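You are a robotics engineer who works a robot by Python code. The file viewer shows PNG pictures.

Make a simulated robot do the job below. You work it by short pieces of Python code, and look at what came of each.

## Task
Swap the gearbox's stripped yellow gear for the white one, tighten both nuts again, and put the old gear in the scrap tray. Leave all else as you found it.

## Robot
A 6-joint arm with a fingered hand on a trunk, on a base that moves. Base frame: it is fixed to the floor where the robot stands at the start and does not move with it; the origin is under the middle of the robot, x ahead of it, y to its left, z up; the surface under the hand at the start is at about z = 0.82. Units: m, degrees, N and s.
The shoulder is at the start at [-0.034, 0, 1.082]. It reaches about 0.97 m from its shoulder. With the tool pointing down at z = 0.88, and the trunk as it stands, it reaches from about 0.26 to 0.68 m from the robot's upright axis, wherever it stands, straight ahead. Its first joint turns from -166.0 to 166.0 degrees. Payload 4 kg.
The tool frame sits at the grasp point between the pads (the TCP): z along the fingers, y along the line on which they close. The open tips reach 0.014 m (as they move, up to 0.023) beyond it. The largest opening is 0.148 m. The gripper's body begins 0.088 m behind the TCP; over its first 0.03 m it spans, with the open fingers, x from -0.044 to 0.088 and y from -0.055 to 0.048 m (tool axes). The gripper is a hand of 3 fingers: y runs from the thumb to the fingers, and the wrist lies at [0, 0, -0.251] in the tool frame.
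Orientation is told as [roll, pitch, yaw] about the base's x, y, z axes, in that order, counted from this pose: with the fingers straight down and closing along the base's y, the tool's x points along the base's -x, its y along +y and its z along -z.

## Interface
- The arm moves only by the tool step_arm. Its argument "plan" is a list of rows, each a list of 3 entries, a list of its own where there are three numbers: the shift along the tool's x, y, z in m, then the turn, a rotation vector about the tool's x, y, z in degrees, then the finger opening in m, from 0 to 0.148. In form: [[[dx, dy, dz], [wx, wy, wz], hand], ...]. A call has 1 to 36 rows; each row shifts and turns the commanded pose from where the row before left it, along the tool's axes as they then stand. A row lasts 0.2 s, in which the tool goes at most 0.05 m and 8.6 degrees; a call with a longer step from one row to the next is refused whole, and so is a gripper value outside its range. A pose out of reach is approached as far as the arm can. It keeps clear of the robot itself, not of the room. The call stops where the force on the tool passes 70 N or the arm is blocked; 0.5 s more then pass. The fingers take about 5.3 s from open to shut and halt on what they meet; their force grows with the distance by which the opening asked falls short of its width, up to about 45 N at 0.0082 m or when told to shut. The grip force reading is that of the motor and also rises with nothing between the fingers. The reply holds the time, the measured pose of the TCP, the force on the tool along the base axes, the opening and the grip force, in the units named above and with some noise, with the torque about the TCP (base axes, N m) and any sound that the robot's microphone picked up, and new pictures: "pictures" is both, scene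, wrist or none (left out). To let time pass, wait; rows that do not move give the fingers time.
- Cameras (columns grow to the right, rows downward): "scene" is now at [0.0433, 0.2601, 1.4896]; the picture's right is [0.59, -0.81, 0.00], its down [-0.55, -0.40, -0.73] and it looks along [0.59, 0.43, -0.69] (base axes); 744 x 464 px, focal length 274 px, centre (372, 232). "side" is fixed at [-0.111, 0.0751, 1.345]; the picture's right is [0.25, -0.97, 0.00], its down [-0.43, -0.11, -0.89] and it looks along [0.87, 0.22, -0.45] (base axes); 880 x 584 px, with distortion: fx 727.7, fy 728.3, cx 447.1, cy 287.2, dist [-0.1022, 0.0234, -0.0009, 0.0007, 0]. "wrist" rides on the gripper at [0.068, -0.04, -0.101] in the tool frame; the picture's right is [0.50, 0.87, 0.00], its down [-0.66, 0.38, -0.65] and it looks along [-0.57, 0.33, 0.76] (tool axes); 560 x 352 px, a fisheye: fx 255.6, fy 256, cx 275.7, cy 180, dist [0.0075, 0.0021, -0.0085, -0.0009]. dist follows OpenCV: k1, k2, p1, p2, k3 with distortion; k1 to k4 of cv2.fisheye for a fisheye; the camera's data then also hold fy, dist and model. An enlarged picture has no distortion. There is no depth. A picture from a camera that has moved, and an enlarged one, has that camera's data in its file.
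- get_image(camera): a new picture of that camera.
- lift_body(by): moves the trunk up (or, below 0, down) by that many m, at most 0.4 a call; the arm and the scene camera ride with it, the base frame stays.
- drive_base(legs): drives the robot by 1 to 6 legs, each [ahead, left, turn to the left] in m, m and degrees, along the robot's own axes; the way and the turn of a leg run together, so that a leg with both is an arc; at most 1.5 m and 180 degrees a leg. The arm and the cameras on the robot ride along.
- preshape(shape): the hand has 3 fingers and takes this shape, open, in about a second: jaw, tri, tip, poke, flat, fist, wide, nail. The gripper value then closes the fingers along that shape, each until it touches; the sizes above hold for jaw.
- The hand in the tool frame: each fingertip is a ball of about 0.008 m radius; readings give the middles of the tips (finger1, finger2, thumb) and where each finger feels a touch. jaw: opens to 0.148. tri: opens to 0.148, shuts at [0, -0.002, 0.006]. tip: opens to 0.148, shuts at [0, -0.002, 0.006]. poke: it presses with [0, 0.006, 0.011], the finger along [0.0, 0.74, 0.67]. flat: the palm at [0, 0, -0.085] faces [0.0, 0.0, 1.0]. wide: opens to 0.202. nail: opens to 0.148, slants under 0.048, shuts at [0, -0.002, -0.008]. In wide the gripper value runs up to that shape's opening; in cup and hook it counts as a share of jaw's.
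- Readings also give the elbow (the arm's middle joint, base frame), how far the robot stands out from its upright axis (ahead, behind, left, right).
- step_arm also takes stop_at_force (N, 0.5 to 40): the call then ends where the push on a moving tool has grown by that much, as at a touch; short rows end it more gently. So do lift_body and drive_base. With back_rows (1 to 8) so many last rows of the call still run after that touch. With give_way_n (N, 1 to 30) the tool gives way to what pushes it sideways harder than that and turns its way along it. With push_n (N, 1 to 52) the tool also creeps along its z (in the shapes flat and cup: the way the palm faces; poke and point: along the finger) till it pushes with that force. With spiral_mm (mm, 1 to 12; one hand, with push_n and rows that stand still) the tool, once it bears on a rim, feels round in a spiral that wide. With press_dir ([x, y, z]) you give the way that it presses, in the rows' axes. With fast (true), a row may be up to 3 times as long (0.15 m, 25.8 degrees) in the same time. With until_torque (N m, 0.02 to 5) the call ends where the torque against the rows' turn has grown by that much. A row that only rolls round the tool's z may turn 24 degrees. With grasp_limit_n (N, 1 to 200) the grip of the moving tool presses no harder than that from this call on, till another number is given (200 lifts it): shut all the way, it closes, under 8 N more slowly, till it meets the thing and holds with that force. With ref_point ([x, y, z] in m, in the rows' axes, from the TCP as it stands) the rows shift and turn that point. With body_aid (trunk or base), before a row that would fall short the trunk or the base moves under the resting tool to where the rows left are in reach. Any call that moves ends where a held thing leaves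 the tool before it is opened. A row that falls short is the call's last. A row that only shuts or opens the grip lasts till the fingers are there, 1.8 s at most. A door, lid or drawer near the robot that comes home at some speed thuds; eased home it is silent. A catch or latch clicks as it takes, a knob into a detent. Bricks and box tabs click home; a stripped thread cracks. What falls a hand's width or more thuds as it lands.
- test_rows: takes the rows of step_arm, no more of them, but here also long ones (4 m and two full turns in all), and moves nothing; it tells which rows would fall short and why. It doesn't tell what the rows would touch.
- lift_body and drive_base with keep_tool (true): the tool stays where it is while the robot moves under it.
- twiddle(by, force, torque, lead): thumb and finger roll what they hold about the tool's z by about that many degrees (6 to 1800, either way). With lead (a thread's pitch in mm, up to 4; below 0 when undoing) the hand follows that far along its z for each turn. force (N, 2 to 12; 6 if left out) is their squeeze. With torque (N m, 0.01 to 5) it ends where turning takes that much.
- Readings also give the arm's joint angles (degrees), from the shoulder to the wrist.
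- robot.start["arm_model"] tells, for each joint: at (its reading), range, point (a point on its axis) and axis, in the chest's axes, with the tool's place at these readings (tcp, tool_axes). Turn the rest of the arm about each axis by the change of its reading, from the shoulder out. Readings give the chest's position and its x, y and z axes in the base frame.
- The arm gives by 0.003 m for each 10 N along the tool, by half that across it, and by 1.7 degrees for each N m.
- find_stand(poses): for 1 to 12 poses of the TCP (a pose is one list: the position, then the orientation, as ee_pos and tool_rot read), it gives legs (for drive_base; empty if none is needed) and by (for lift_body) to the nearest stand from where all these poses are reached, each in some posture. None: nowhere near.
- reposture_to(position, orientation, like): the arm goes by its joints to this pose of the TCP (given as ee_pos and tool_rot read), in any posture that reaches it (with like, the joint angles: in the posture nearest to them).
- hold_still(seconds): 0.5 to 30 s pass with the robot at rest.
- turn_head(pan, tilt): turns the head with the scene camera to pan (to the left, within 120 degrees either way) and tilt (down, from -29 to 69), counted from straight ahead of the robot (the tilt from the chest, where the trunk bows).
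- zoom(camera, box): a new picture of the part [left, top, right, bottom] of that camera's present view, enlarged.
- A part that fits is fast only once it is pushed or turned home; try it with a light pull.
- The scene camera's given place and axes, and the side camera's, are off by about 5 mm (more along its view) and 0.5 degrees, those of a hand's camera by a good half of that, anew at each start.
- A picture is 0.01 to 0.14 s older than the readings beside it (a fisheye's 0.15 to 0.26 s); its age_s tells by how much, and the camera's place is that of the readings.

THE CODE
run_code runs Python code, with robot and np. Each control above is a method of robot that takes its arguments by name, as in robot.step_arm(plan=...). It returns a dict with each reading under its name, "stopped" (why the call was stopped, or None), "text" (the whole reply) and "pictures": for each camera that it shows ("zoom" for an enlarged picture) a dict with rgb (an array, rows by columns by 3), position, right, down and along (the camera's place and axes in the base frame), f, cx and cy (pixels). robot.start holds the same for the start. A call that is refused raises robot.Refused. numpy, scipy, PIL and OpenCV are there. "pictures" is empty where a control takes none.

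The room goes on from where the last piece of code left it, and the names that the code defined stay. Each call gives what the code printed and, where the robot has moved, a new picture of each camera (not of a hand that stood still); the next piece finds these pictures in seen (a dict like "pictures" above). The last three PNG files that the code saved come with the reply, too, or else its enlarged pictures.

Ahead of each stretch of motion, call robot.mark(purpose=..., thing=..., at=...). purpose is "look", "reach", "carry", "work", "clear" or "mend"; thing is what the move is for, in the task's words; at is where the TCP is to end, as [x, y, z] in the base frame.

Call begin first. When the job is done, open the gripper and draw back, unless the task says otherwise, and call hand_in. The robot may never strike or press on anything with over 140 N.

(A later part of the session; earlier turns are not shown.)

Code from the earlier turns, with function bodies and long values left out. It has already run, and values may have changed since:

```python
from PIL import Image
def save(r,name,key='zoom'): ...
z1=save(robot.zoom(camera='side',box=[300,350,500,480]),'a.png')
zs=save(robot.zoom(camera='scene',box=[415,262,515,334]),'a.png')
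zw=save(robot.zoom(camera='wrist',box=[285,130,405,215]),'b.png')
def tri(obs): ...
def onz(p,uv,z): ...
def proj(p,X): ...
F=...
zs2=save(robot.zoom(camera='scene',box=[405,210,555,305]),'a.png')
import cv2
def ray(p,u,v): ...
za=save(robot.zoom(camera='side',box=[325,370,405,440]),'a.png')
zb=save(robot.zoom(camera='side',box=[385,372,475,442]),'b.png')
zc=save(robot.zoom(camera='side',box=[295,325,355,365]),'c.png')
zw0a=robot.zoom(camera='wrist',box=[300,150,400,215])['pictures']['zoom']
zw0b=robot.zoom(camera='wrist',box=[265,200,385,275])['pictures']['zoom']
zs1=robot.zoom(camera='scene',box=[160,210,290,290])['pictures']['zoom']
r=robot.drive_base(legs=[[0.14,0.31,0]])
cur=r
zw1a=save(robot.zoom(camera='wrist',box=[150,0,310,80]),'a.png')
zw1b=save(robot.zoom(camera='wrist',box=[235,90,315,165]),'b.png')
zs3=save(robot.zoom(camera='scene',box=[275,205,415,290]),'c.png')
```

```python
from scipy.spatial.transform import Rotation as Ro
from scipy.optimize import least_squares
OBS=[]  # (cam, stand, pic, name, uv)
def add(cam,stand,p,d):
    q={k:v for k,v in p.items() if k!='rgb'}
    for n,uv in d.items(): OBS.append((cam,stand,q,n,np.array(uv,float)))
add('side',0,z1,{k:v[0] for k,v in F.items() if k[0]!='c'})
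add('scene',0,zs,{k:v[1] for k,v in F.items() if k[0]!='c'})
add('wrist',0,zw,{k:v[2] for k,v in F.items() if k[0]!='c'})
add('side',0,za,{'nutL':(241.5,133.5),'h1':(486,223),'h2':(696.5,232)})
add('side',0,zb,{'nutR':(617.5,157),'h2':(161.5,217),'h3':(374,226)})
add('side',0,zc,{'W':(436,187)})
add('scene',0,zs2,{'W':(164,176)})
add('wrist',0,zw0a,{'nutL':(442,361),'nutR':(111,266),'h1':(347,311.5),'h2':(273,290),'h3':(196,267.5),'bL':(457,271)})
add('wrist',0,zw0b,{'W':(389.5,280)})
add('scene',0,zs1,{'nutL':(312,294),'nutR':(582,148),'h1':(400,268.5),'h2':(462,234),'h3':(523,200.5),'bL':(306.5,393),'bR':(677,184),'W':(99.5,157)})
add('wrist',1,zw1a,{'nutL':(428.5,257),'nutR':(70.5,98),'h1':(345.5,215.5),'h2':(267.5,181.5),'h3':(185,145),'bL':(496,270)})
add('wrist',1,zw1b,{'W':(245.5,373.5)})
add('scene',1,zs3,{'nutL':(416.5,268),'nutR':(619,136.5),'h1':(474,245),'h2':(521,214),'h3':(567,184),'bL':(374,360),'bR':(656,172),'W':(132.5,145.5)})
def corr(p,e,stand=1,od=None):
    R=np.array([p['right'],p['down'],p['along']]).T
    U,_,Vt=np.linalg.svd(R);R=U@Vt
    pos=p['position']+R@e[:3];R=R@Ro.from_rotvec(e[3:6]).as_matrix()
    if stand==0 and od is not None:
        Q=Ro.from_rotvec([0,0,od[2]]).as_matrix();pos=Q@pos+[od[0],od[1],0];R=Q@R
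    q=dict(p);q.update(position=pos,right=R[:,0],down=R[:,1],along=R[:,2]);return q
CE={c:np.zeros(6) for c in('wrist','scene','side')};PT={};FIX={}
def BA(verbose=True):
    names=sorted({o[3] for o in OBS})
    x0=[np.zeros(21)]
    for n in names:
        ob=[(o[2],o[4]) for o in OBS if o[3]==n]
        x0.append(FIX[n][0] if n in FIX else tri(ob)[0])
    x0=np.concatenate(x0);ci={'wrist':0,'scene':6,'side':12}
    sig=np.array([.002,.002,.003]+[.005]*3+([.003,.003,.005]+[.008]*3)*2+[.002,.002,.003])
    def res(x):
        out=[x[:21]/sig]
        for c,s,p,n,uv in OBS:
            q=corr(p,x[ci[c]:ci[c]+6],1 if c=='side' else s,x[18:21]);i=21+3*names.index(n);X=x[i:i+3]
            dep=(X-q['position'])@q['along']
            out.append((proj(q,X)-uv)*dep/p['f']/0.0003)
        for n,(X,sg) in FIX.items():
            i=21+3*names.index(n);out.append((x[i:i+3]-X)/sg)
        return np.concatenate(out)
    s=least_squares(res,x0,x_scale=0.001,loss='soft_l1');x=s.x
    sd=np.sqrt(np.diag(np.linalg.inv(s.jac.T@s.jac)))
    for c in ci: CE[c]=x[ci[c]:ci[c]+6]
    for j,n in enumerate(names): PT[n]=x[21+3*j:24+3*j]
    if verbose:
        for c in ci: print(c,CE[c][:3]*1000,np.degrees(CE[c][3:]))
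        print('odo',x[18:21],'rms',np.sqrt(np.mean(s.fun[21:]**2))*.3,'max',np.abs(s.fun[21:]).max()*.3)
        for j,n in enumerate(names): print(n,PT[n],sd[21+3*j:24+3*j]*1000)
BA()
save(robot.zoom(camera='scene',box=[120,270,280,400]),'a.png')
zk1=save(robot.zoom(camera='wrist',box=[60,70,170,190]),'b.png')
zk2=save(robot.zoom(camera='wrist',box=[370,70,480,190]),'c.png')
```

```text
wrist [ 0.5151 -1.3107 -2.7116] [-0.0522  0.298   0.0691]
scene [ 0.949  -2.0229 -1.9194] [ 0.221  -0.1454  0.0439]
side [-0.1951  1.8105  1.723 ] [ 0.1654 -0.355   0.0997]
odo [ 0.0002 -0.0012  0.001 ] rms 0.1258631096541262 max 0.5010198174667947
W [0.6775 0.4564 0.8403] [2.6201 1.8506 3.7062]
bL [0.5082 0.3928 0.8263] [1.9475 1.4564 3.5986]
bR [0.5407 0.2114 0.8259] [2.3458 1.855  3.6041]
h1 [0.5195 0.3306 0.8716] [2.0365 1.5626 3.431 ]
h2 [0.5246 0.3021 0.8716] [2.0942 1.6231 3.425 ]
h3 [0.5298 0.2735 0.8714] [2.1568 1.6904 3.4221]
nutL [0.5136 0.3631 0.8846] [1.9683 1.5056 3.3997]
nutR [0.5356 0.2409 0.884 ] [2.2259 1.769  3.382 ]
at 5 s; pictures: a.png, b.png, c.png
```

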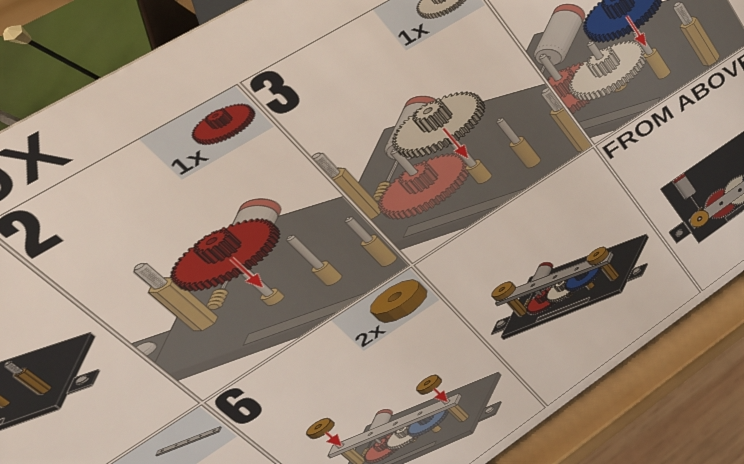

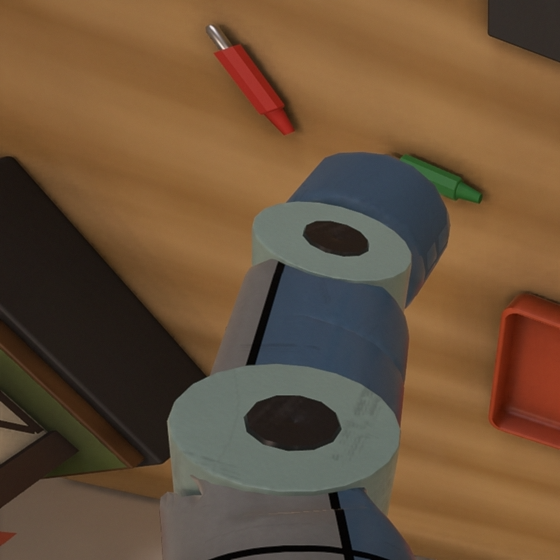

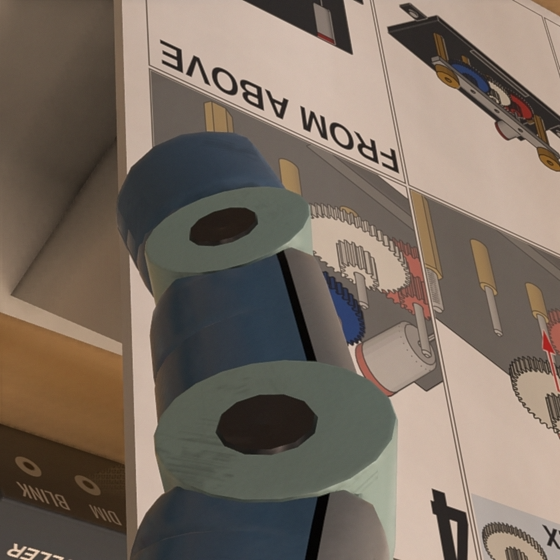

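```python
R0=np.diag([-1.,1,-1])
def Rof(rpy): return Ro.from_euler('xyz',rpy,degrees=True).as_matrix()@R0
def show(r):
    print({k:r.get(k) for k in('stopped','time_s','ee_pos','tool_rot','wrist_force','moment','opening','grasp_force','fingertips')})
    known=('time_s','ee_pos','tool_rot','wrist_force','moment','opening','grasp_force','fingertips','shape','elbow','trunk','robot x','stands','chest','head')
    for l in r['text'].split('\n'):
        if not l.startswith(known): print('  ',l)
OPEN=0.148
def step(plan,**kw):
    global cur,OPEN
    cur=robot.step_arm(plan=plan,**kw);OPEN=plan[-1][2];show(cur);return cur
def rows(pts,yaw=None,op=None,n=None,v=0.12,blend=0.02,opfrom=0.0,ease=True):
    p0=np.array(cur['ee_pos']);Ra=Rof(cur['tool_rot'])
    Rb=Ra if yaw is None else Rof([0,0,yaw] if np.isscalar(yaw) else yaw)
    P=[p0]+[np.array(p,float) for p in pts];C=[P[0]]
    for a,b,c in zip(P,P[1:],P[2:]):
        la,lc=np.linalg.norm(a-b),np.linalg.norm(c-b)
        s=b+(a-b)/la*min(blend,la/2);e=b+(c-b)/lc*min(blend,lc/2)
        C+=[(1-t)**2*s+2*t*(1-t)*b+t*t*e for t in np.linspace(0,1,9)]
    C=np.array(C+[P[-1]]);L=np.r_[0,np.cumsum(np.linalg.norm(np.diff(C,axis=0),axis=1))]
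    w=Ro.from_matrix(Ra.T@Rb).as_rotvec()
    if n is None: n=int(max(1,np.ceil(L[-1]/v/0.2),np.ceil(np.degrees(np.linalg.norm(w))/5.5)))
    out=[];pp,Rp=p0,Ra
    for i in range(1,n+1):
        t=i/n;s=t*t*(3-2*t) if ease else t
        p=np.array([np.interp(s*L[-1],L,C[:,k]) for k in range(3)]);Rn=Ra@Ro.from_rotvec(w*s).as_matrix()
        o=OPEN if (op is None or t<opfrom) else op
        out.append([(Rp.T@(p-pp)).tolist(),np.degrees(Ro.from_matrix(Rp.T@Rn).as_rotvec()).tolist(),float(o)]);pp,Rp=p,Rn
    return out
def go(pts,yaw=None,op=None,n=None,v=0.12,blend=0.02,opfrom=0.0,ease=True,**kw):
    return step(rows(pts,yaw,op,n,v,blend,opfrom,ease),**kw)
def pix(p,X):
    d=np.array(X)-p['position'];c=np.array([[[d@p['right'],d@p['down'],d@p['along']]]],float)
    if 'dist' not in p: return proj(p,X)
    K=np.array([[p['f'],0,p['cx']],[0,p['fy'],p['cy']],[0,0,1.]])
    f=cv2.fisheye.projectPoints if p['model']=='fisheye' else cv2.projectPoints
    return f(c,np.zeros(3),np.zeros(3),K,np.array(p['dist'],float))[0][0,0]
def look(cam,X,half,name=None):
    p=robot.get_image(camera=cam)['pictures'][cam];u,v=pix(corr(p,CE[cam]),X);H,W=p['rgb'].shape[:2]
    hy=half*(1 if cam=='wrist' else H/W)
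    box=[int(max(0,u-half)),int(max(0,v-hy)),int(min(W,u+half)),int(min(H,v+hy))]
    z=robot.zoom(camera=cam,box=box)['pictures']['zoom'];z['cam']=cam;z['ee']=np.array(cur['ee_pos']);z['rot']=list(cur['tool_rot'])
    if name: Image.fromarray(z['rgb']).save(name)
    return z
def C(z): return corr(z,CE[z['cam']])
T=[0.5136,0.3631,0.915]
robot.mark(purpose='reach',thing='left nut',at=[0.5136,0.3631,0.887])
cur=robot.preshape(shape='tip');show(cur)
go([[0.5136,0.3631,0.96],T],yaw=-20,op=0.044,n=18)
a1=look('wrist',PT['nutL'],110,'a.png');a2=look('side',PT['nutL']+[0,0,.015],70,'b.png');a3=look('scene',PT['nutL']+[0,0,.015],50,'c.png')
```

```text
{'stopped': None, 'time_s': 6.0, 'ee_pos': [0.5559, 0.3932, 1.0876], 'tool_rot': [0.0, 0.0, 0.2], 'wrist_force': [0.7, 0.2, -0.6], 'moment': [0.01, -0.01, 0.0], 'opening': 0.1476, 'grasp_force': 0.0, 'fingertips': [[0.0713, 0.0416, 0.0067], [-0.0711, 0.0408, 0.0062], [-0.0002, -0.0817, 0.0062]]}
   joint angles: [-11.8, 3.9, 0.0, 99.8, -2.1, 67.0, -77.5]
{'stopped': None, 'time_s': 9.8, 'ee_pos': [0.5139, 0.3637, 0.9161], 'tool_rot': [0.1, 0.0, -19.8], 'wrist_force': [1.1, 0.8, 0.6], 'moment': [-0.03, 0.03, 0.03], 'opening': 0.0448, 'grasp_force': 0.1, 'fingertips': [[0.0261, 0.0149, 0.0062], [-0.0258, 0.0152, 0.0058], [0.0005, -0.029, 0.0055]]}
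   joint angles: [-7.9, 11.6, 0.0, 121.8, -2.1, 37.3, -60.5]
   joints allow a turn about the tool's z of: [230.0, -110.0]
at 10 s; pictures: scene, wrist, side, a.png, b.png, c.png
```

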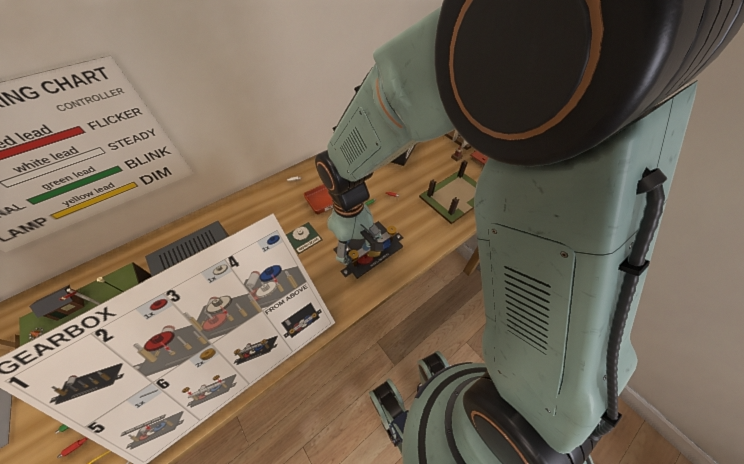

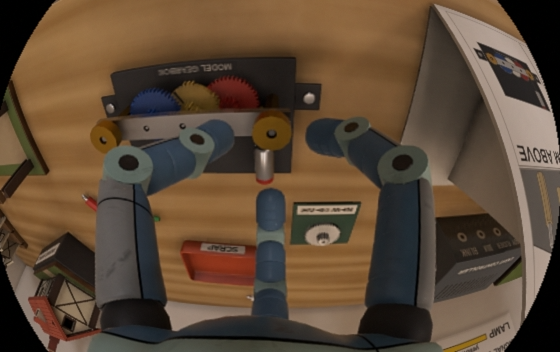

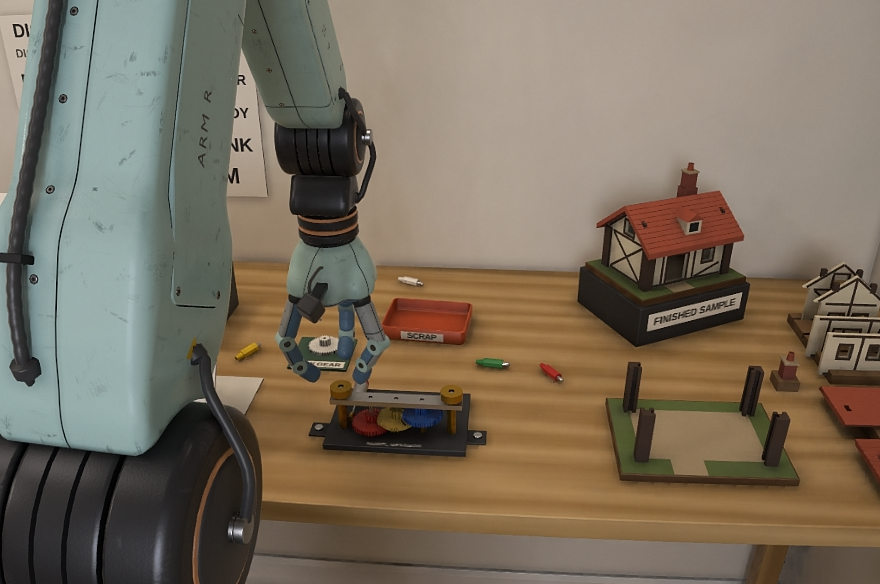

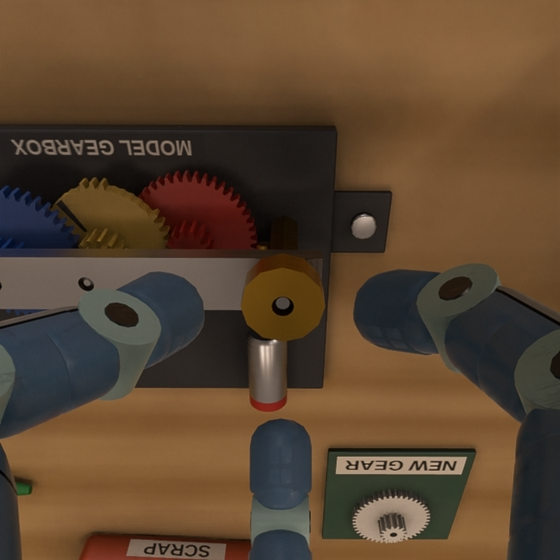

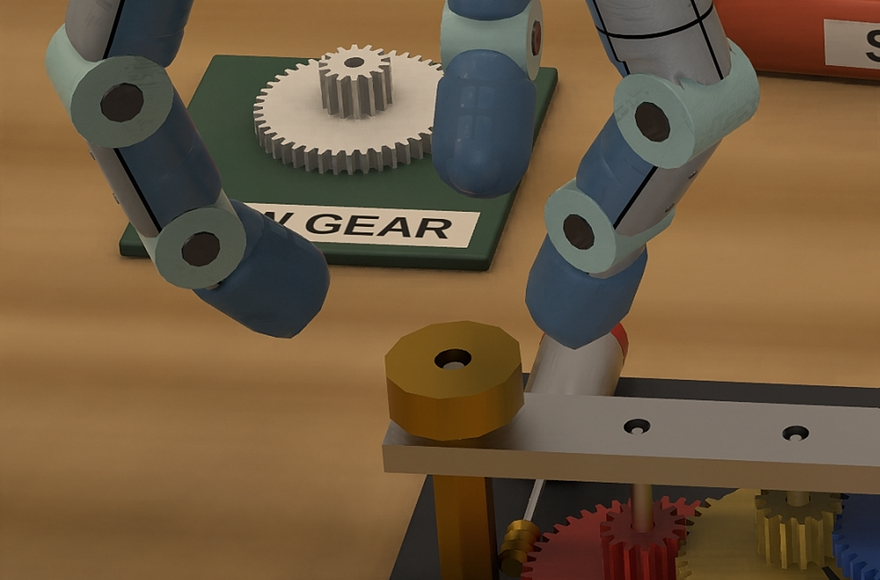

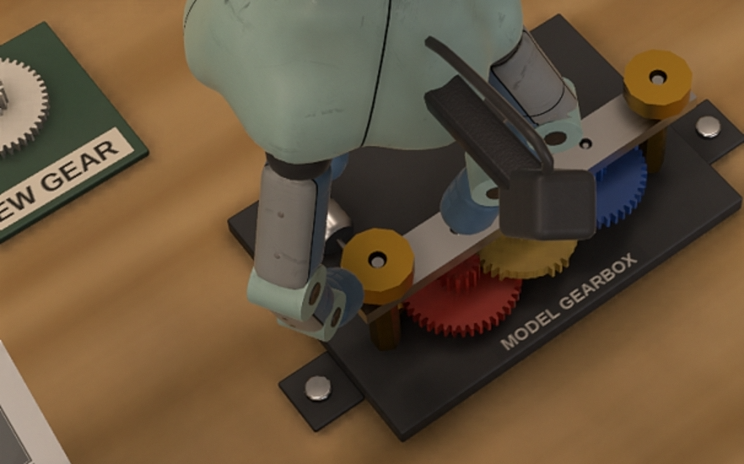

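```python
a4=look('side',PT['nutL']+[0,0,.05],75,'a.png')
a5=robot.zoom(camera='wrist',box=[85,80,215,190])['pictures']['zoom'];Image.fromarray(a5['rgb']).save('b.png')
a6=robot.zoom(camera='wrist',box=[290,100,440,255])['pictures']['zoom'];Image.fromarray(a6['rgb']).save('c.png')
```

```text
at 10 s; pictures: a.png, b.png, c.png
```

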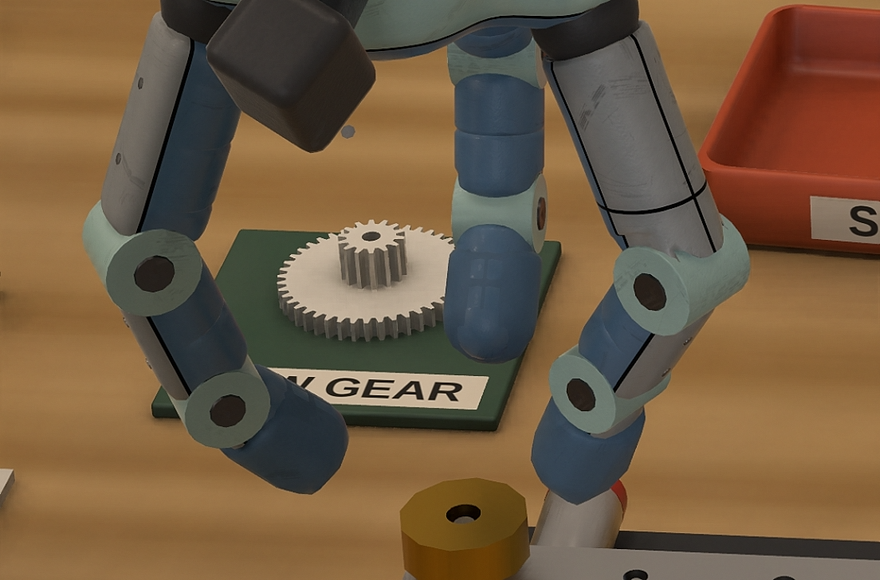

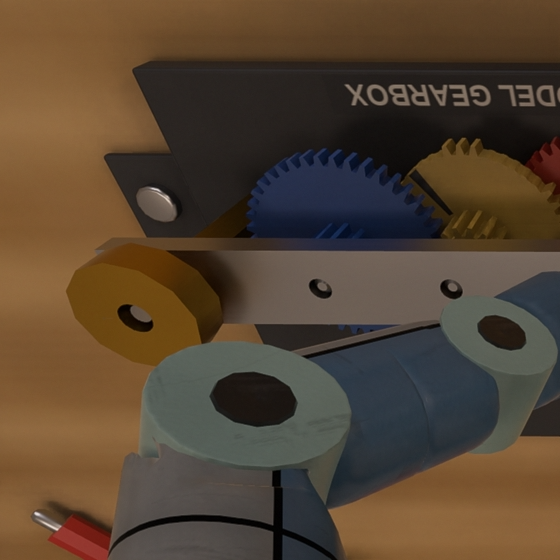

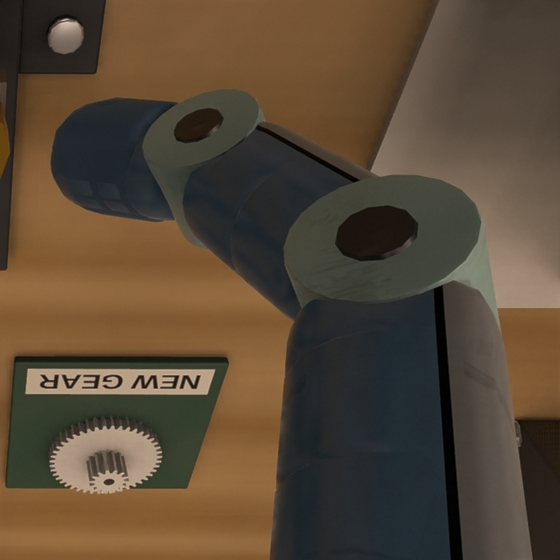

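```python
add('wrist',1,a1,{'nutL':(283,306),'h2':(86,284),'bL':(363.5,227),'W':(393,535)})
add('wrist',1,a5,{'nutR':(135.5,317.5),'h3':(320,288.5),'h2':(451,289),'bR':(156,204)})
add('wrist',1,a6,{'bL':(65.5,37),'W':(109,482)})
add('scene',1,a3,{'nutL':(377,260.5),'nutR':(658,77.5),'h3':(586,144),'bL':(317.5,387),'bR':(708.5,126)})
# hand-fixed observations: (cam,pic,ee,R,joint,finger azimuth,side,uv)
HO=[]
def addh(cam,p,d):
    q={k:v for k,v in p.items() if k!='rgb'}
    for (j,az,sg),uv in d.items(): HO.append((cam,q,np.array(cur['ee_pos']),Rof(cur['tool_rot']),j,az,sg,np.array(uv,float)))
f1d,f1m,thd,thm,f2d=(0,30,-1),(1,30,-1),(0,-90,1),(1,-90,1),(0,150,1)
addh('side',a4,{f1d:(227.5,411),f1m:(153.5,273.5),thd:(580,395),thm:(649.5,291.5),f2d:(542,213)})
addh('side',a2,{f1d:(200.5,249),f1m:(121.5,102),thd:(578.5,231.5),thm:(652.5,122)})
addh('wrist',a5,{thd:(501,332),thm:(253,399)})
addh('wrist',a6,{f1d:(198.5,125),f1m:(377,232.5)})
addh('wrist',a1,{thd:(121,314),f1d:(455,288)})
addh('scene',a3,{f1m:(315,292),f1d:(335,317),thm:(556,138)})
def BA(verbose=True):
    names=sorted({o[3] for o in OBS})
    x0=[np.zeros(21),[.047,-.01,.009,.062,-.04,.01],np.zeros(3)]
    for n in names:
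        ob=[(o[2],o[4]) for o in OBS if o[3]==n]
        x0.append(FIX[n][0] if n in FIX else tri(ob)[0])
    x0=np.concatenate(x0);ci={'wrist':0,'scene':6,'side':12};K=30
    sig=np.array([.002,.002,.003]+[.005]*3+([.003,.003,.005]+[.008]*3)*2+[.002,.002,.003])
    def res(x):
        out=[x[:21]/sig,x[27:30]/.001]
        for c,s,p,n,uv in OBS:
            q=corr(p,x[ci[c]:ci[c]+6],1 if c=='side' else s,x[18:21]);i=K+3*names.index(n);X=x[i:i+3]
            if s==2: X=X+x[27:30]
            dep=(X-q['position'])@q['along']
            out.append((proj(q,X)-uv)*dep/p['f']/0.0003)
        for c,p,ee,R,j,az,sg,uv in HO:
            q=corr(p,x[ci[c]:ci[c]+6]);rr,zz,ww=x[21+3*j:24+3*j];a=np.radians(az)
            X=ee+R@np.array([rr*np.cos(a)-sg*ww*np.sin(a),rr*np.sin(a)+sg*ww*np.cos(a),zz])
            dep=(X-q['position'])@q['along'];out.append((proj(q,X)-uv)*dep/p['f']/0.0004)
        for n,(X,sg) in FIX.items():
            i=K+3*names.index(n);out.append((x[i:i+3]-X)/sg)
        return np.concatenate(out)
    s=least_squares(res,x0,x_scale=0.001,loss='soft_l1');x=s.x
    sd=np.sqrt(np.diag(np.linalg.inv(s.jac.T@s.jac)))
    for c in ci: CE[c]=x[ci[c]:ci[c]+6]
    for j,n in enumerate(names): PT[n]=x[K+3*j:K+3+3*j]
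    if verbose:
        for c in ci: print(c,CE[c][:3]*1000,np.degrees(CE[c][3:]))
        print('odo',x[18:21],'hand',x[21:27],'sway',x[27:30],'rms',np.sqrt(np.mean(s.fun[24:]**2))*.3,'max',np.abs(s.fun[24:]).max()*.3)
        for j,n in enumerate(names): print(n,PT[n],sd[K+3*j:K+3+3*j]*1000)
OBS=[(c,2 if (np.allclose(p['position'],zw1a['position']) or p['f']==zs3['f']) else s,p,n,uv) for c,s,p,n,uv in OBS]
BA()
print(proj(C(a4),C(a1)['position']))
q=C(a2)
for n,uv in {'barFLtop':(383,444)}.items(): print(n,onz(q,uv,PT['h1'][2]))
U=np.array([np.cos(np.radians(10.2)),np.sin(np.radians(10.2)),0]);V=np.array([-U[1],U[0],0]);Z=np.array([0,0,1.])
d=PT['nutL']-PT['nutR'];print(np.degrees(np.arctan2(-d[0],d[1])),np.linalg.norm(d))
def onplane(p,uv,X,n):
    o,d=ray(p,*uv);return o+d*((X-o)@n)/(d@n)
def loc(X): return np.array([(X-PT['h2'])@U,(X-PT['h2'])@V,X[2]])
qa=corr(za,CE['side']);qb=corr(zb,CE['side'])
print('bar front',loc(onz(qa,(600,268),PT['h1'][2])),'back',loc(onz(qa,(600,191),PT['h1'][2])),'end',loc(onz(qa,(148,247),PT['h1'][2])))
fr=onz(qa,(600,268),PT['h1'][2]);print('bar bottom',loc(onplane(qa,(600,304),fr,U)))
nf=onz(qa,(224,186),PT['nutL'][2]);print('nut front',loc(nf),'bottom',loc(onplane(qa,(228,242),nf,U)))
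print('blue rim top/bot',[loc(onplane(qb,uv,PT['h3']-0.023*U,U)) for uv in((360,431),(361,461))],'pinion bot',loc(onplane(qb,(382,362),PT['h3']-0.008*U,U)))
print('yel rim top/bot',[loc(onplane(qb,uv,PT['h2']-0.023*U,U)) for uv in((144,466),(146,497))],'pinion top/bot',[loc(onplane(qb,uv,PT['h2']-0.008*U,U)) for uv in((168,339),(171,397))])
print('red rim top/bot',[loc(onplane(qa,uv,PT['h1']-0.023*U,U)) for uv in((471,515),(473,545))],'pinion top/bot',[loc(onplane(qa,uv,PT['h1']-0.008*U,U)) for uv in((498,389),(500,447))])
```

```text
wrist [ 0.8727 -1.4968  0.4267] [ 0.0559  0.0781 -0.0225]
scene [-0.1705 -2.2014  0.1827] [ 0.1264 -0.0998  0.0267]
side [-2.0227  1.56    0.7158] [-0.0779 -0.1265  0.111 ]
odo [-0.0014 -0.0018 -0.0009] hand [ 0.0428 -0.0078  0.0084  0.055  -0.0358  0.0046] sway [-0.0002  0.0002  0.001 ] rms 0.7617268977063915 max 4.534922681014218
W [0.681  0.4563 0.8336] [0.9961 0.6595 2.2075]
bL [0.5104 0.3926 0.8204] [0.8244 0.4264 2.2081]
bR [0.5427 0.2103 0.82  ] [0.9875 0.5188 2.1837]
h1 [0.5214 0.3301 0.8662] [0.8622 0.4465 2.1535]
h2 [0.5265 0.3015 0.8662] [0.8795 0.4447 2.1463]
h3 [0.5317 0.2728 0.8661] [0.9109 0.4641 2.1499]
nutL [0.5156 0.3629 0.8792] [0.8274 0.4267 2.1469]
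nutR [0.5375 0.24   0.8788] [0.9441 0.484  2.1474]
[291.4502  91.4138]
barFLtop [0.5049 0.3732 0.8662]
10.121068854823633 0.12479205209262327
bar front [-0.0094  0.0119  0.8662] back [0.0086 0.0146 0.8662] end [-0.0089  0.0744  0.8662]
bar bottom [-0.0094  0.0122  0.8602]
nut front [-0.0122  0.0622  0.8792] bottom [-0.0122  0.0623  0.87  ]
blue rim top/bot [array([-0.023 , -0.0295,  0.849 ]), array([-0.023 , -0.0295,  0.844 ])] pinion bot [-0.008  -0.0309  0.8493]
yel rim top/bot [array([-0.023 ,  0.    ,  0.8415]), array([-0.023 , -0.0001,  0.8363])] pinion top/bot [array([-0.008 , -0.0015,  0.8516]), array([-0.008 , -0.0016,  0.8418])]
red rim top/bot [array([-0.023 ,  0.029 ,  0.8341]), array([-0.023 ,  0.029 ,  0.8289])] pinion top/bot [array([-0.008 ,  0.0273,  0.8441]), array([-0.008 ,  0.0275,  0.8342])]
at 10 s; pictures: none, as the robot has not moved
```

```python
def tool(X,ee=None,R=None):
    ee=np.array(cur['ee_pos']) if ee is None else ee;R=Rof(cur['tool_rot']) if R is None else R
    return R.T@(X-ee)
def capinfo():
  for key in (f1d,thd,f1m,thm):
    ob=[(corr(p,CE[c]),uv) for c,p,ee,R,j,az,sg,uv in HO if (j,az,sg)==key]
    X,e=tri(ob);t=tool(X);a=np.radians(key[1])
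    print(key,t,'r',round(t[0]*np.cos(a)+t[1]*np.sin(a),4),'w',round(-t[0]*np.sin(a)+t[1]*np.cos(a),4),e)
capinfo()
for c,s,p,n,uv in OBS:
    if s==1:
        q=corr(p,CE[c]);X=PT[n];print(c,n,(proj(q,X)-uv)*((X-q['position'])@q['along'])/p['f']*1000)
for z in (a1,a5,seen['wrist']): print(tool(z['position']),Rof(cur['tool_rot']).T@z['along'],z['age_s'])
print(a3['position'],zs3['position'],a3['along'],zs3['along'])
print(cur['text'])
```

```text
(0, 30, -1) [ 0.041   0.0157 -0.0046] r 0.0434 w -0.0069 [0.3, 0.3, 0.6, 0.6, 0.7]
(0, -90, 1) [ 0.0052 -0.0399 -0.0095] r 0.0399 w 0.0052 [0.9, 0.7, 0.9, 0.8]
(1, 30, -1) [ 0.051   0.0199 -0.038 ] r 0.0541 w -0.0083 [0.5, 0.5, 1.1, 0.5]
(1, -90, 1) [ 0.0067 -0.0589 -0.0388] r 0.0589 w 0.0067 [0.5, 0.6, 1.5, 0.3]
wrist nutL [-0.0034 -0.0301]
wrist h2 [-0.0942  0.1098]
wrist bL [ 0.128 -0.005]
wrist W [0.5609 0.226 ]
wrist nutR [-0.1634  0.0796]
wrist h3 [-0.0901  0.1206]
wrist h2 [-0.0083  0.1   ]
wrist bR [-0.0691  0.321 ]
wrist bL [ 0.1743 -0.08  ]
wrist W [0.3005 0.3475]
scene nutL [ 0.2029 -0.1931]
scene nutR [-0.0093  0.0882]
scene h3 [-0.1708 -0.0012]
scene bL [0.2148 0.1935]
scene bR [0.0191 0.3098]
[ 0.0681 -0.039  -0.1024] [-0.5652  0.325   0.7583] 0.238
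[ 0.0681 -0.039  -0.1024] [-0.5652  0.325   0.7583] 0.238
[ 0.0681 -0.039  -0.1024] [-0.5652  0.325   0.7583] 0.238
[0.1824 0.4845 1.4732] [0.1821 0.4836 1.4733] [ 0.5073 -0.2662 -0.8196] [ 0.5074 -0.2659 -0.8196]
time_s: 9.8
ee_pos: [0.5139, 0.3637, 0.9161]
tool_rot: [0.1, 0.0, -19.8]
wrist_force: [1.1, 0.8, 0.6]
moment: [-0.03, 0.03, 0.03]
opening: 0.0448
grasp_force: 0.1
shape: tip
fingertips: [[0.0261, 0.0149, 0.0062], [-0.0258, 0.0152, 0.0058], [0.0005, -0.029, 0.0055]]
joint angles: [-7.9, 11.6, 0.0, 121.8, -2.1, 37.3, -60.5]
elbow: [0.2787, 0.3267, 1.4163]
joints allow a turn about the tool's z of: [230.0, -110.0]
trunk travel left (down, up): [-0.234, 0.082]
robot x, y, heading: [0.1442, 0.3074, 0.3]
stands out: [0.441, 0.299, 0.354, 0.26]
chest position: [0.0796, 0.3086, 1.0873]
chest axes: [[0.9865, 0.0029, -0.1639], [-0.0029, 1.0, 0.0], [0.1639, 0.0004, 0.9865]]
head pan, tilt: [-27.9, 55.0]
at 10 s; pictures: none, as the robot has not moved
```

```python
HO=[(c,p,ee,R,j+2 if az==-90 else j,az,sg,uv) for c,p,ee,R,j,az,sg,uv in HO]
TO=[]
def addt(cam,p,d):
    q={k:v for k,v in p.items() if k!='rgb'}
    for i,uv in d.items(): TO.append((cam,q,np.array(cur['ee_pos'])+Rof(cur['tool_rot'])@np.array(cur['fingertips'][i]),np.array(uv,float)))
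addt('wrist',a1,{0:(391,307),1:(280.5,449),2:(168,307)})
addt('side',a4,{0:(303,448),1:(491,320),2:(579,457)})
def BA(verbose=True):
    names=sorted({o[3] for o in OBS})
    x0=[np.zeros(21),[.047,-.01,.009,.062,-.04,.01]*2,np.zeros(3)]
    for n in names:
        ob=[(o[2],o[4]) for o in OBS if o[3]==n]
        x0.append(FIX[n][0] if n in FIX else tri(ob)[0])
    x0=np.concatenate(x0);ci={'wrist':0,'scene':6,'side':12};K=36
    sig=np.array([.002,.002,.003]+[.005]*3+([.003,.003,.005]+[.008]*3)*2+[.002,.002,.003])
    def res(x):
        out=[x[:21]/sig,x[33:36]/.001,[(x[23]-x[29])/.0005,(x[26]-x[32])/.0005]]
        for c,s,p,n,uv in OBS:
            q=corr(p,x[ci[c]:ci[c]+6],1 if c=='side' else s,x[18:21]);i=K+3*names.index(n);X=x[i:i+3]
            if s==2: X=X+x[33:36]
            dep=(X-q['position'])@q['along']
            out.append((proj(q,X)-uv)*dep/p['f']/0.0003)
        for c,p,ee,R,j,az,sg,uv in HO:
            q=corr(p,x[ci[c]:ci[c]+6]);rr,zz,ww=x[21+3*j:24+3*j];a=np.radians(az)
            X=ee+R@np.array([rr*np.cos(a)-sg*ww*np.sin(a),rr*np.sin(a)+sg*ww*np.cos(a),zz])
            dep=(X-q['position'])@q['along'];out.append((proj(q,X)-uv)*dep/p['f']/0.0004)
        for n,(X,sg) in FIX.items():
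            i=K+3*names.index(n);out.append((x[i:i+3]-X)/sg)
        for c,p,X,uv in TO:
            q=corr(p,x[ci[c]:ci[c]+6]);dep=(X-q['position'])@q['along'];out.append((proj(q,X)-uv)*dep/p['f']/0.0006)
        return np.concatenate(out)
    s=least_squares(res,x0,x_scale=0.001,loss='soft_l1');x=s.x
    sd=np.sqrt(np.diag(np.linalg.inv(s.jac.T@s.jac)))
    for c in ci: CE[c]=x[ci[c]:ci[c]+6]
    for j,n in enumerate(names): PT[n]=x[K+3*j:K+3+3*j]
    if verbose:
        for c in ci: print(c,CE[c][:3]*1000,np.degrees(CE[c][3:]))
        print('odo',x[18:21],'hand',x[21:33],'sway',x[33:36],'rms',np.sqrt(np.mean(s.fun[26:]**2))*.3,'max',np.abs(s.fun[26:]).max()*.3,'tips',s.fun[-12:]*.6)
        for j,n in enumerate(names): print(n,PT[n],sd[K+3*j:K+3+3*j]*1000)
BA()
print(tool(C(a1)['position']))
```

```text
wrist [ 3.094  -0.0524 -1.686 ] [-0.0937  0.2014 -0.2586]
scene [ 0.6574 -3.1541 -0.6814] [ 0.1269 -0.3325 -0.1552]
side [-0.4953 -3.9795  2.938 ] [-0.2396 -0.4274  0.2006]
odo [ 0.     -0.0006 -0.0015] hand [ 0.0455 -0.0096  0.0072  0.056  -0.0425  0.0081  0.0381 -0.0138  0.007   0.0569 -0.0426  0.008 ] sway [-0.     -0.0001  0.0009] rms 0.25493619651511484 max 1.1168184763641253 tips [-1.2843 -0.3346 -0.5388 -2.2336  0.5061 -0.0796  0.5933 -0.9967 -0.3509 -0.2257 -1.118  -1.4135]
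W [0.6792 0.4591 0.8379] [0.8329 0.6368 0.9981]
bL [0.5095 0.3947 0.825 ] [0.5858 0.4305 0.9178]
bR [0.5427 0.2134 0.824 ] [0.7176 0.4959 0.8646]
h1 [0.5207 0.3326 0.8706] [0.6091 0.44   0.8352]
h2 [0.5259 0.3042 0.8704] [0.6169 0.4375 0.8171]
h3 [0.5312 0.2756 0.8703] [0.6453 0.4515 0.8271]
nutL [0.5146 0.3651 0.8836] [0.5756 0.4222 0.8441]
nutR [0.5371 0.2429 0.8828] [0.6708 0.4664 0.8275]
[ 0.0707 -0.0369 -0.1036]
at 10 s; pictures: none, as the robot has not moved
```

```python
go([[0.5146,0.3651,0.8862]],yaw=-20,op=0.032,n=5,stop_at_force=5)
b1=look('wrist',PT['nutL'],70,'a.png');b2=look('side',PT['nutL'],50,'b.png');b3=look('scene',PT['nutL'],35,'c.png')
print('nut in tool',tool(PT['nutL']))
```

```text
{'stopped': None, 'time_s': 11.5, 'ee_pos': [0.5144, 0.3653, 0.8856], 'tool_rot': [0.0, 0.0, -20.3], 'wrist_force': [0.1, -0.4, 1.8], 'moment': [-0.03, 0.02, 0.01], 'opening': 0.0315, 'grasp_force': 0.1, 'fingertips': [[0.02, 0.0121, 0.0057], [-0.0199, 0.012, 0.0061], [0.0001, -0.0245, 0.0054]]}
   touch: [-, -, [-0.0047, -0.0258, 0.0153]]
   joint angles: [-8.0, 15.3, 0.0, 122.7, -2.5, 32.8, -59.5]
   joints allow a turn about the tool's z of: [230.0, -110.0]
nut in tool [-0.0003 -0.0001  0.002 ]
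at 11 s; pictures: scene, wrist, side, a.png, b.png, c.png
```

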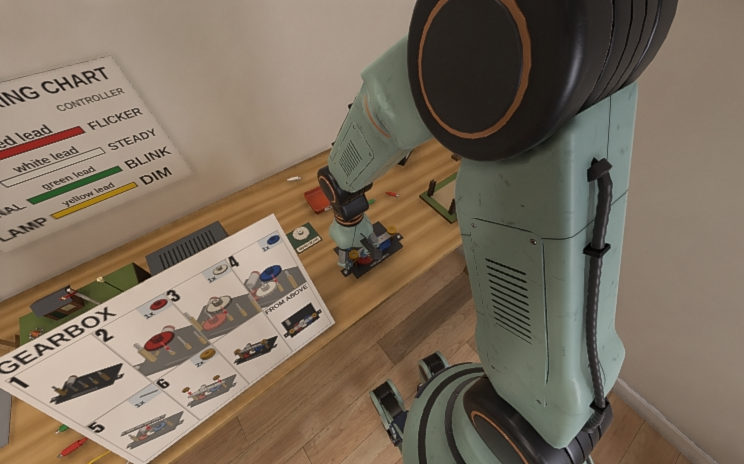

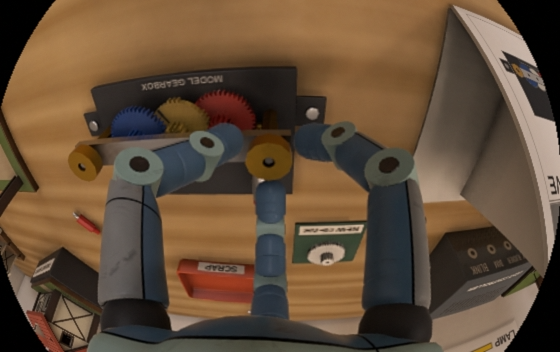

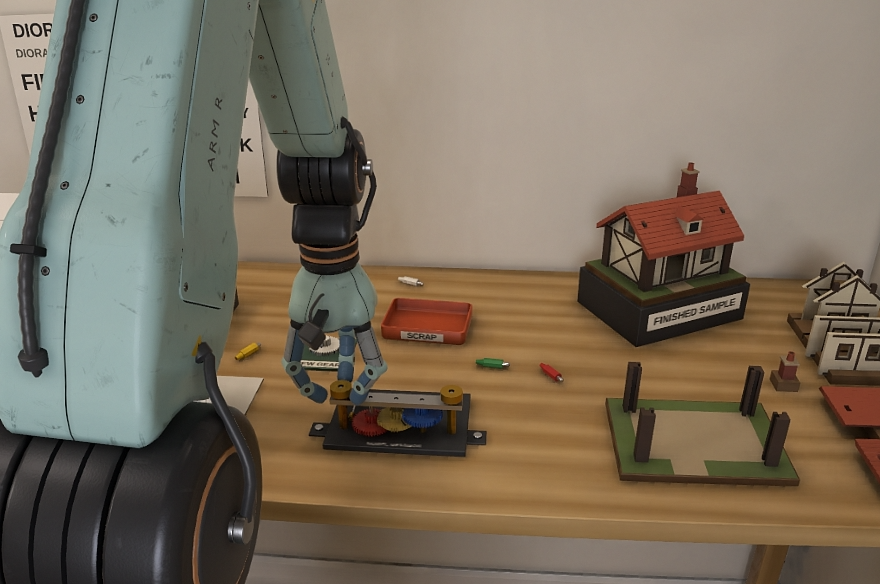

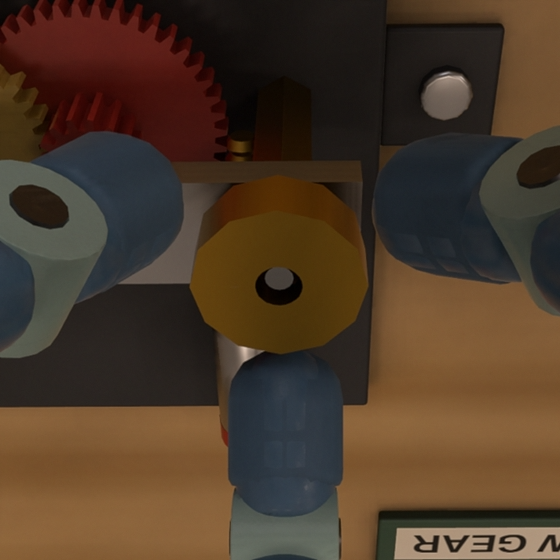

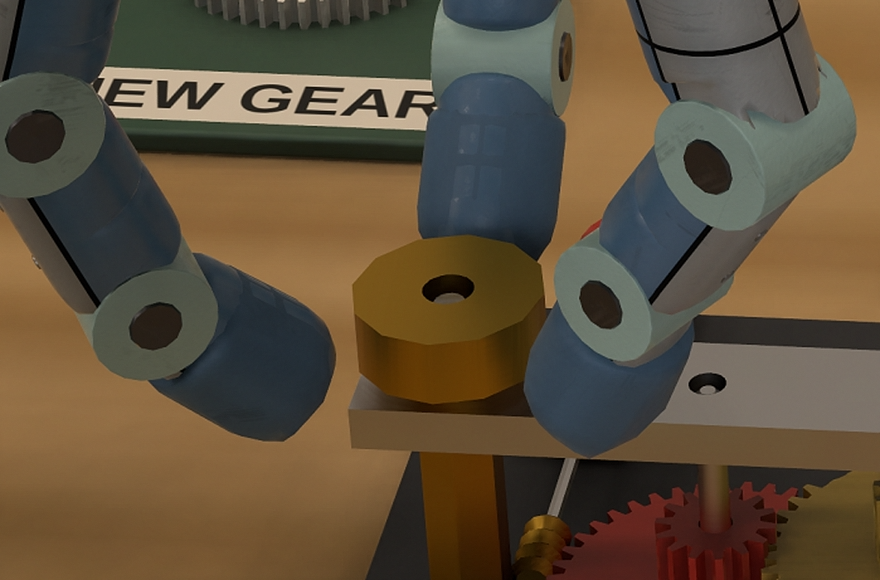

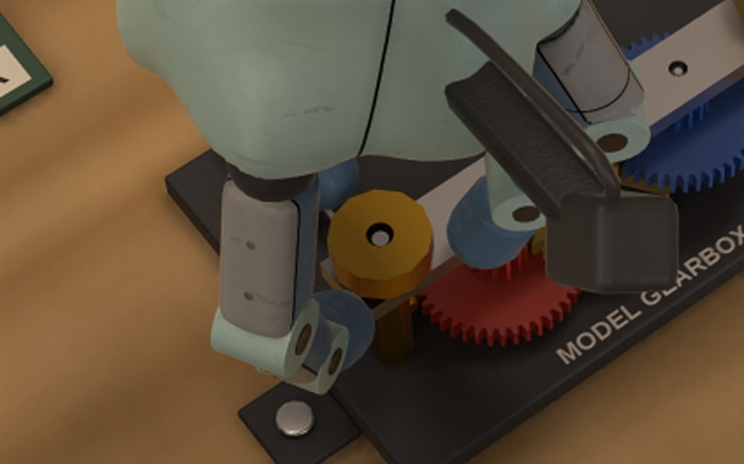

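```python
add('wrist',1,b1,{'nutL':(279,286),'bL':(446,96)})
step([[[0,0,-0.0015],[0,0,0],0.032],[[0,0,0],[0,0,0],0.0],[[0,0,0],[0,0,0],0.0]],grasp_limit_n=6)
b1=look('wrist',PT['nutL'],70,'a.png');b2=look('side',PT['nutL'],50,'b.png')
```

```text
{'stopped': None, 'time_s': 12.8, 'ee_pos': [0.5148, 0.3657, 0.886], 'tool_rot': [0.1, 0.0, -20.3], 'wrist_force': [0.5, 0.3, 0.4], 'moment': [-0.01, 0.01, -0.01], 'opening': 0.02, 'grasp_force': 4.2, 'fingertips': [[0.0144, 0.008, 0.0059], [-0.0148, 0.0093, 0.0059], [-0.0005, -0.0192, 0.0062]]}
   mean force: [0.28, 0.24, 0.02]
   touch: [[0.0102, 0.004, 0.0062], [-0.0108, 0.0044, 0.0062], [0.0011, -0.0135, 0.0066]]
   joint angles: [-8.1, 15.2, 0.0, 122.5, -2.4, 32.9, -59.5]
   joints allow a turn about the tool's z of: [230.0, -110.0]
at 13 s; pictures: scene, wrist, side, a.png, b.png
```

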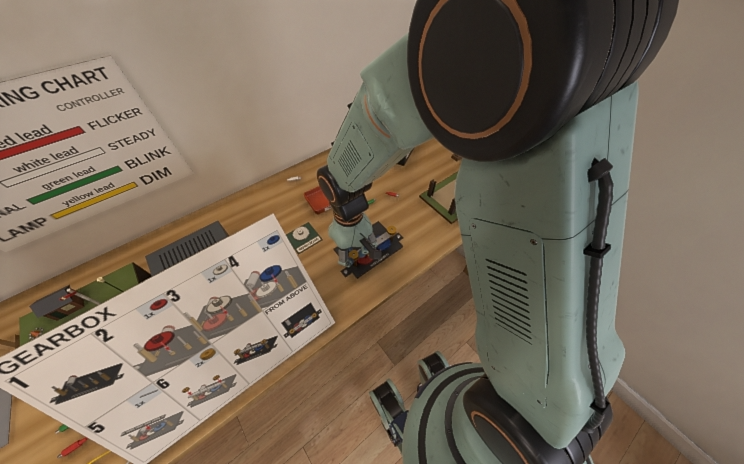

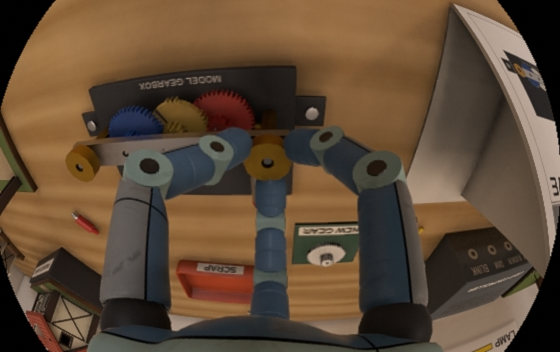

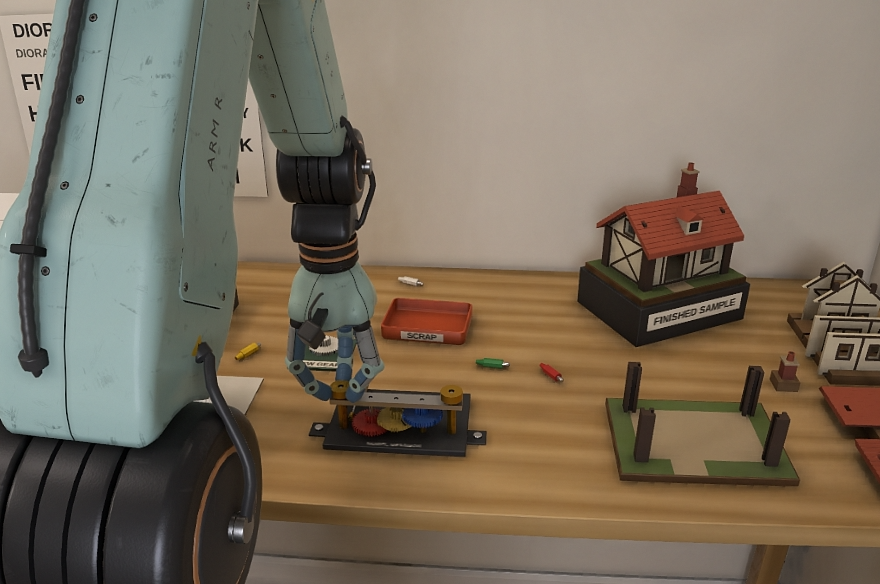

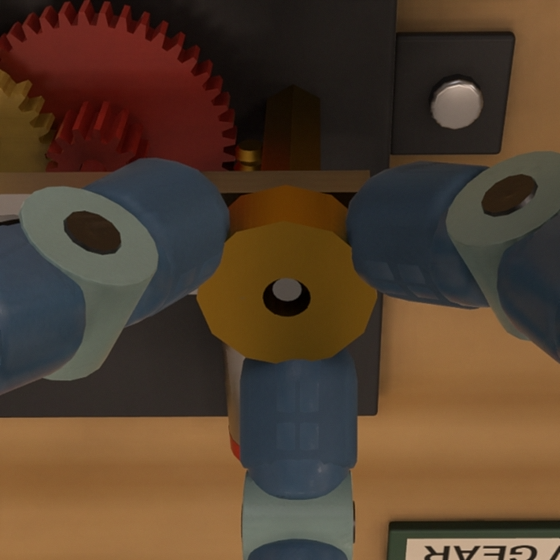

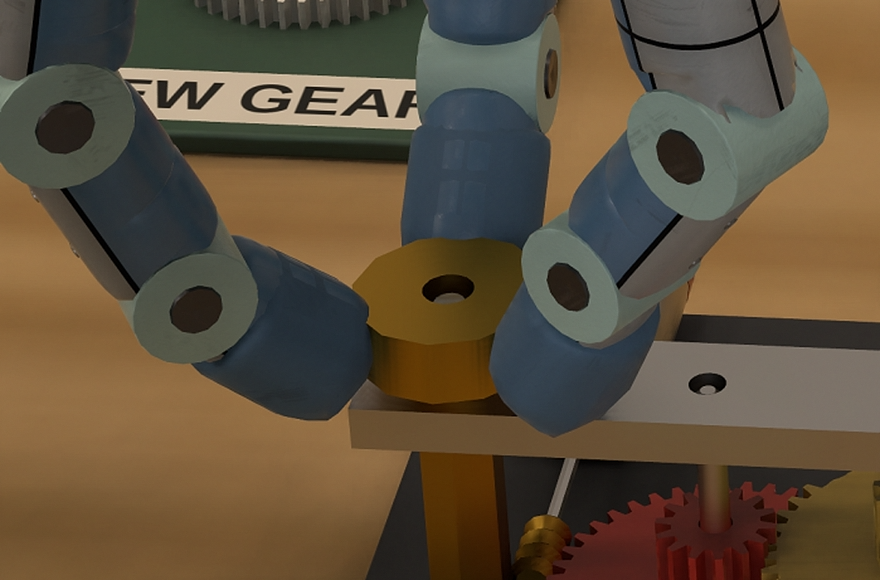

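```python
def tw(**kw):
    global cur,OPEN
    cur=robot.twiddle(**kw);show(cur);OPEN=cur['opening'] if cur['grasp_force']<1 else 0.0
robot.mark(purpose='work',thing='left nut',at=[0.5148,0.3657,0.887])
tw(by=-360,lead=-1.0,force=8)
c1=look('wrist',PT['nutL'],70,'a.png');c2=look('side',PT['nutL'],50,'b.png')
```

```text
{'stopped': None, 'time_s': 40.2, 'ee_pos': [0.5144, 0.3645, 0.8868], 'tool_rot': [0.3, 0.0, -20.4], 'wrist_force': [-0.5, 0.1, -0.9], 'moment': [0.02, -0.02, 0.01], 'opening': 0.028, 'grasp_force': 0.1, 'fingertips': [[0.0203, 0.0114, 0.0058], [-0.02, 0.0114, 0.0061], [-0.0003, -0.0229, 0.0058]]}
   mean force: [-0.17, -0.06, -0.21]
   joint angles: [-7.9, 15.0, 0.0, 122.8, -2.1, 32.8, -59.9]
   fingers rolled: -360.0
   strokes: 4
at 40 s; pictures: scene, wrist, side, a.png, b.png
```

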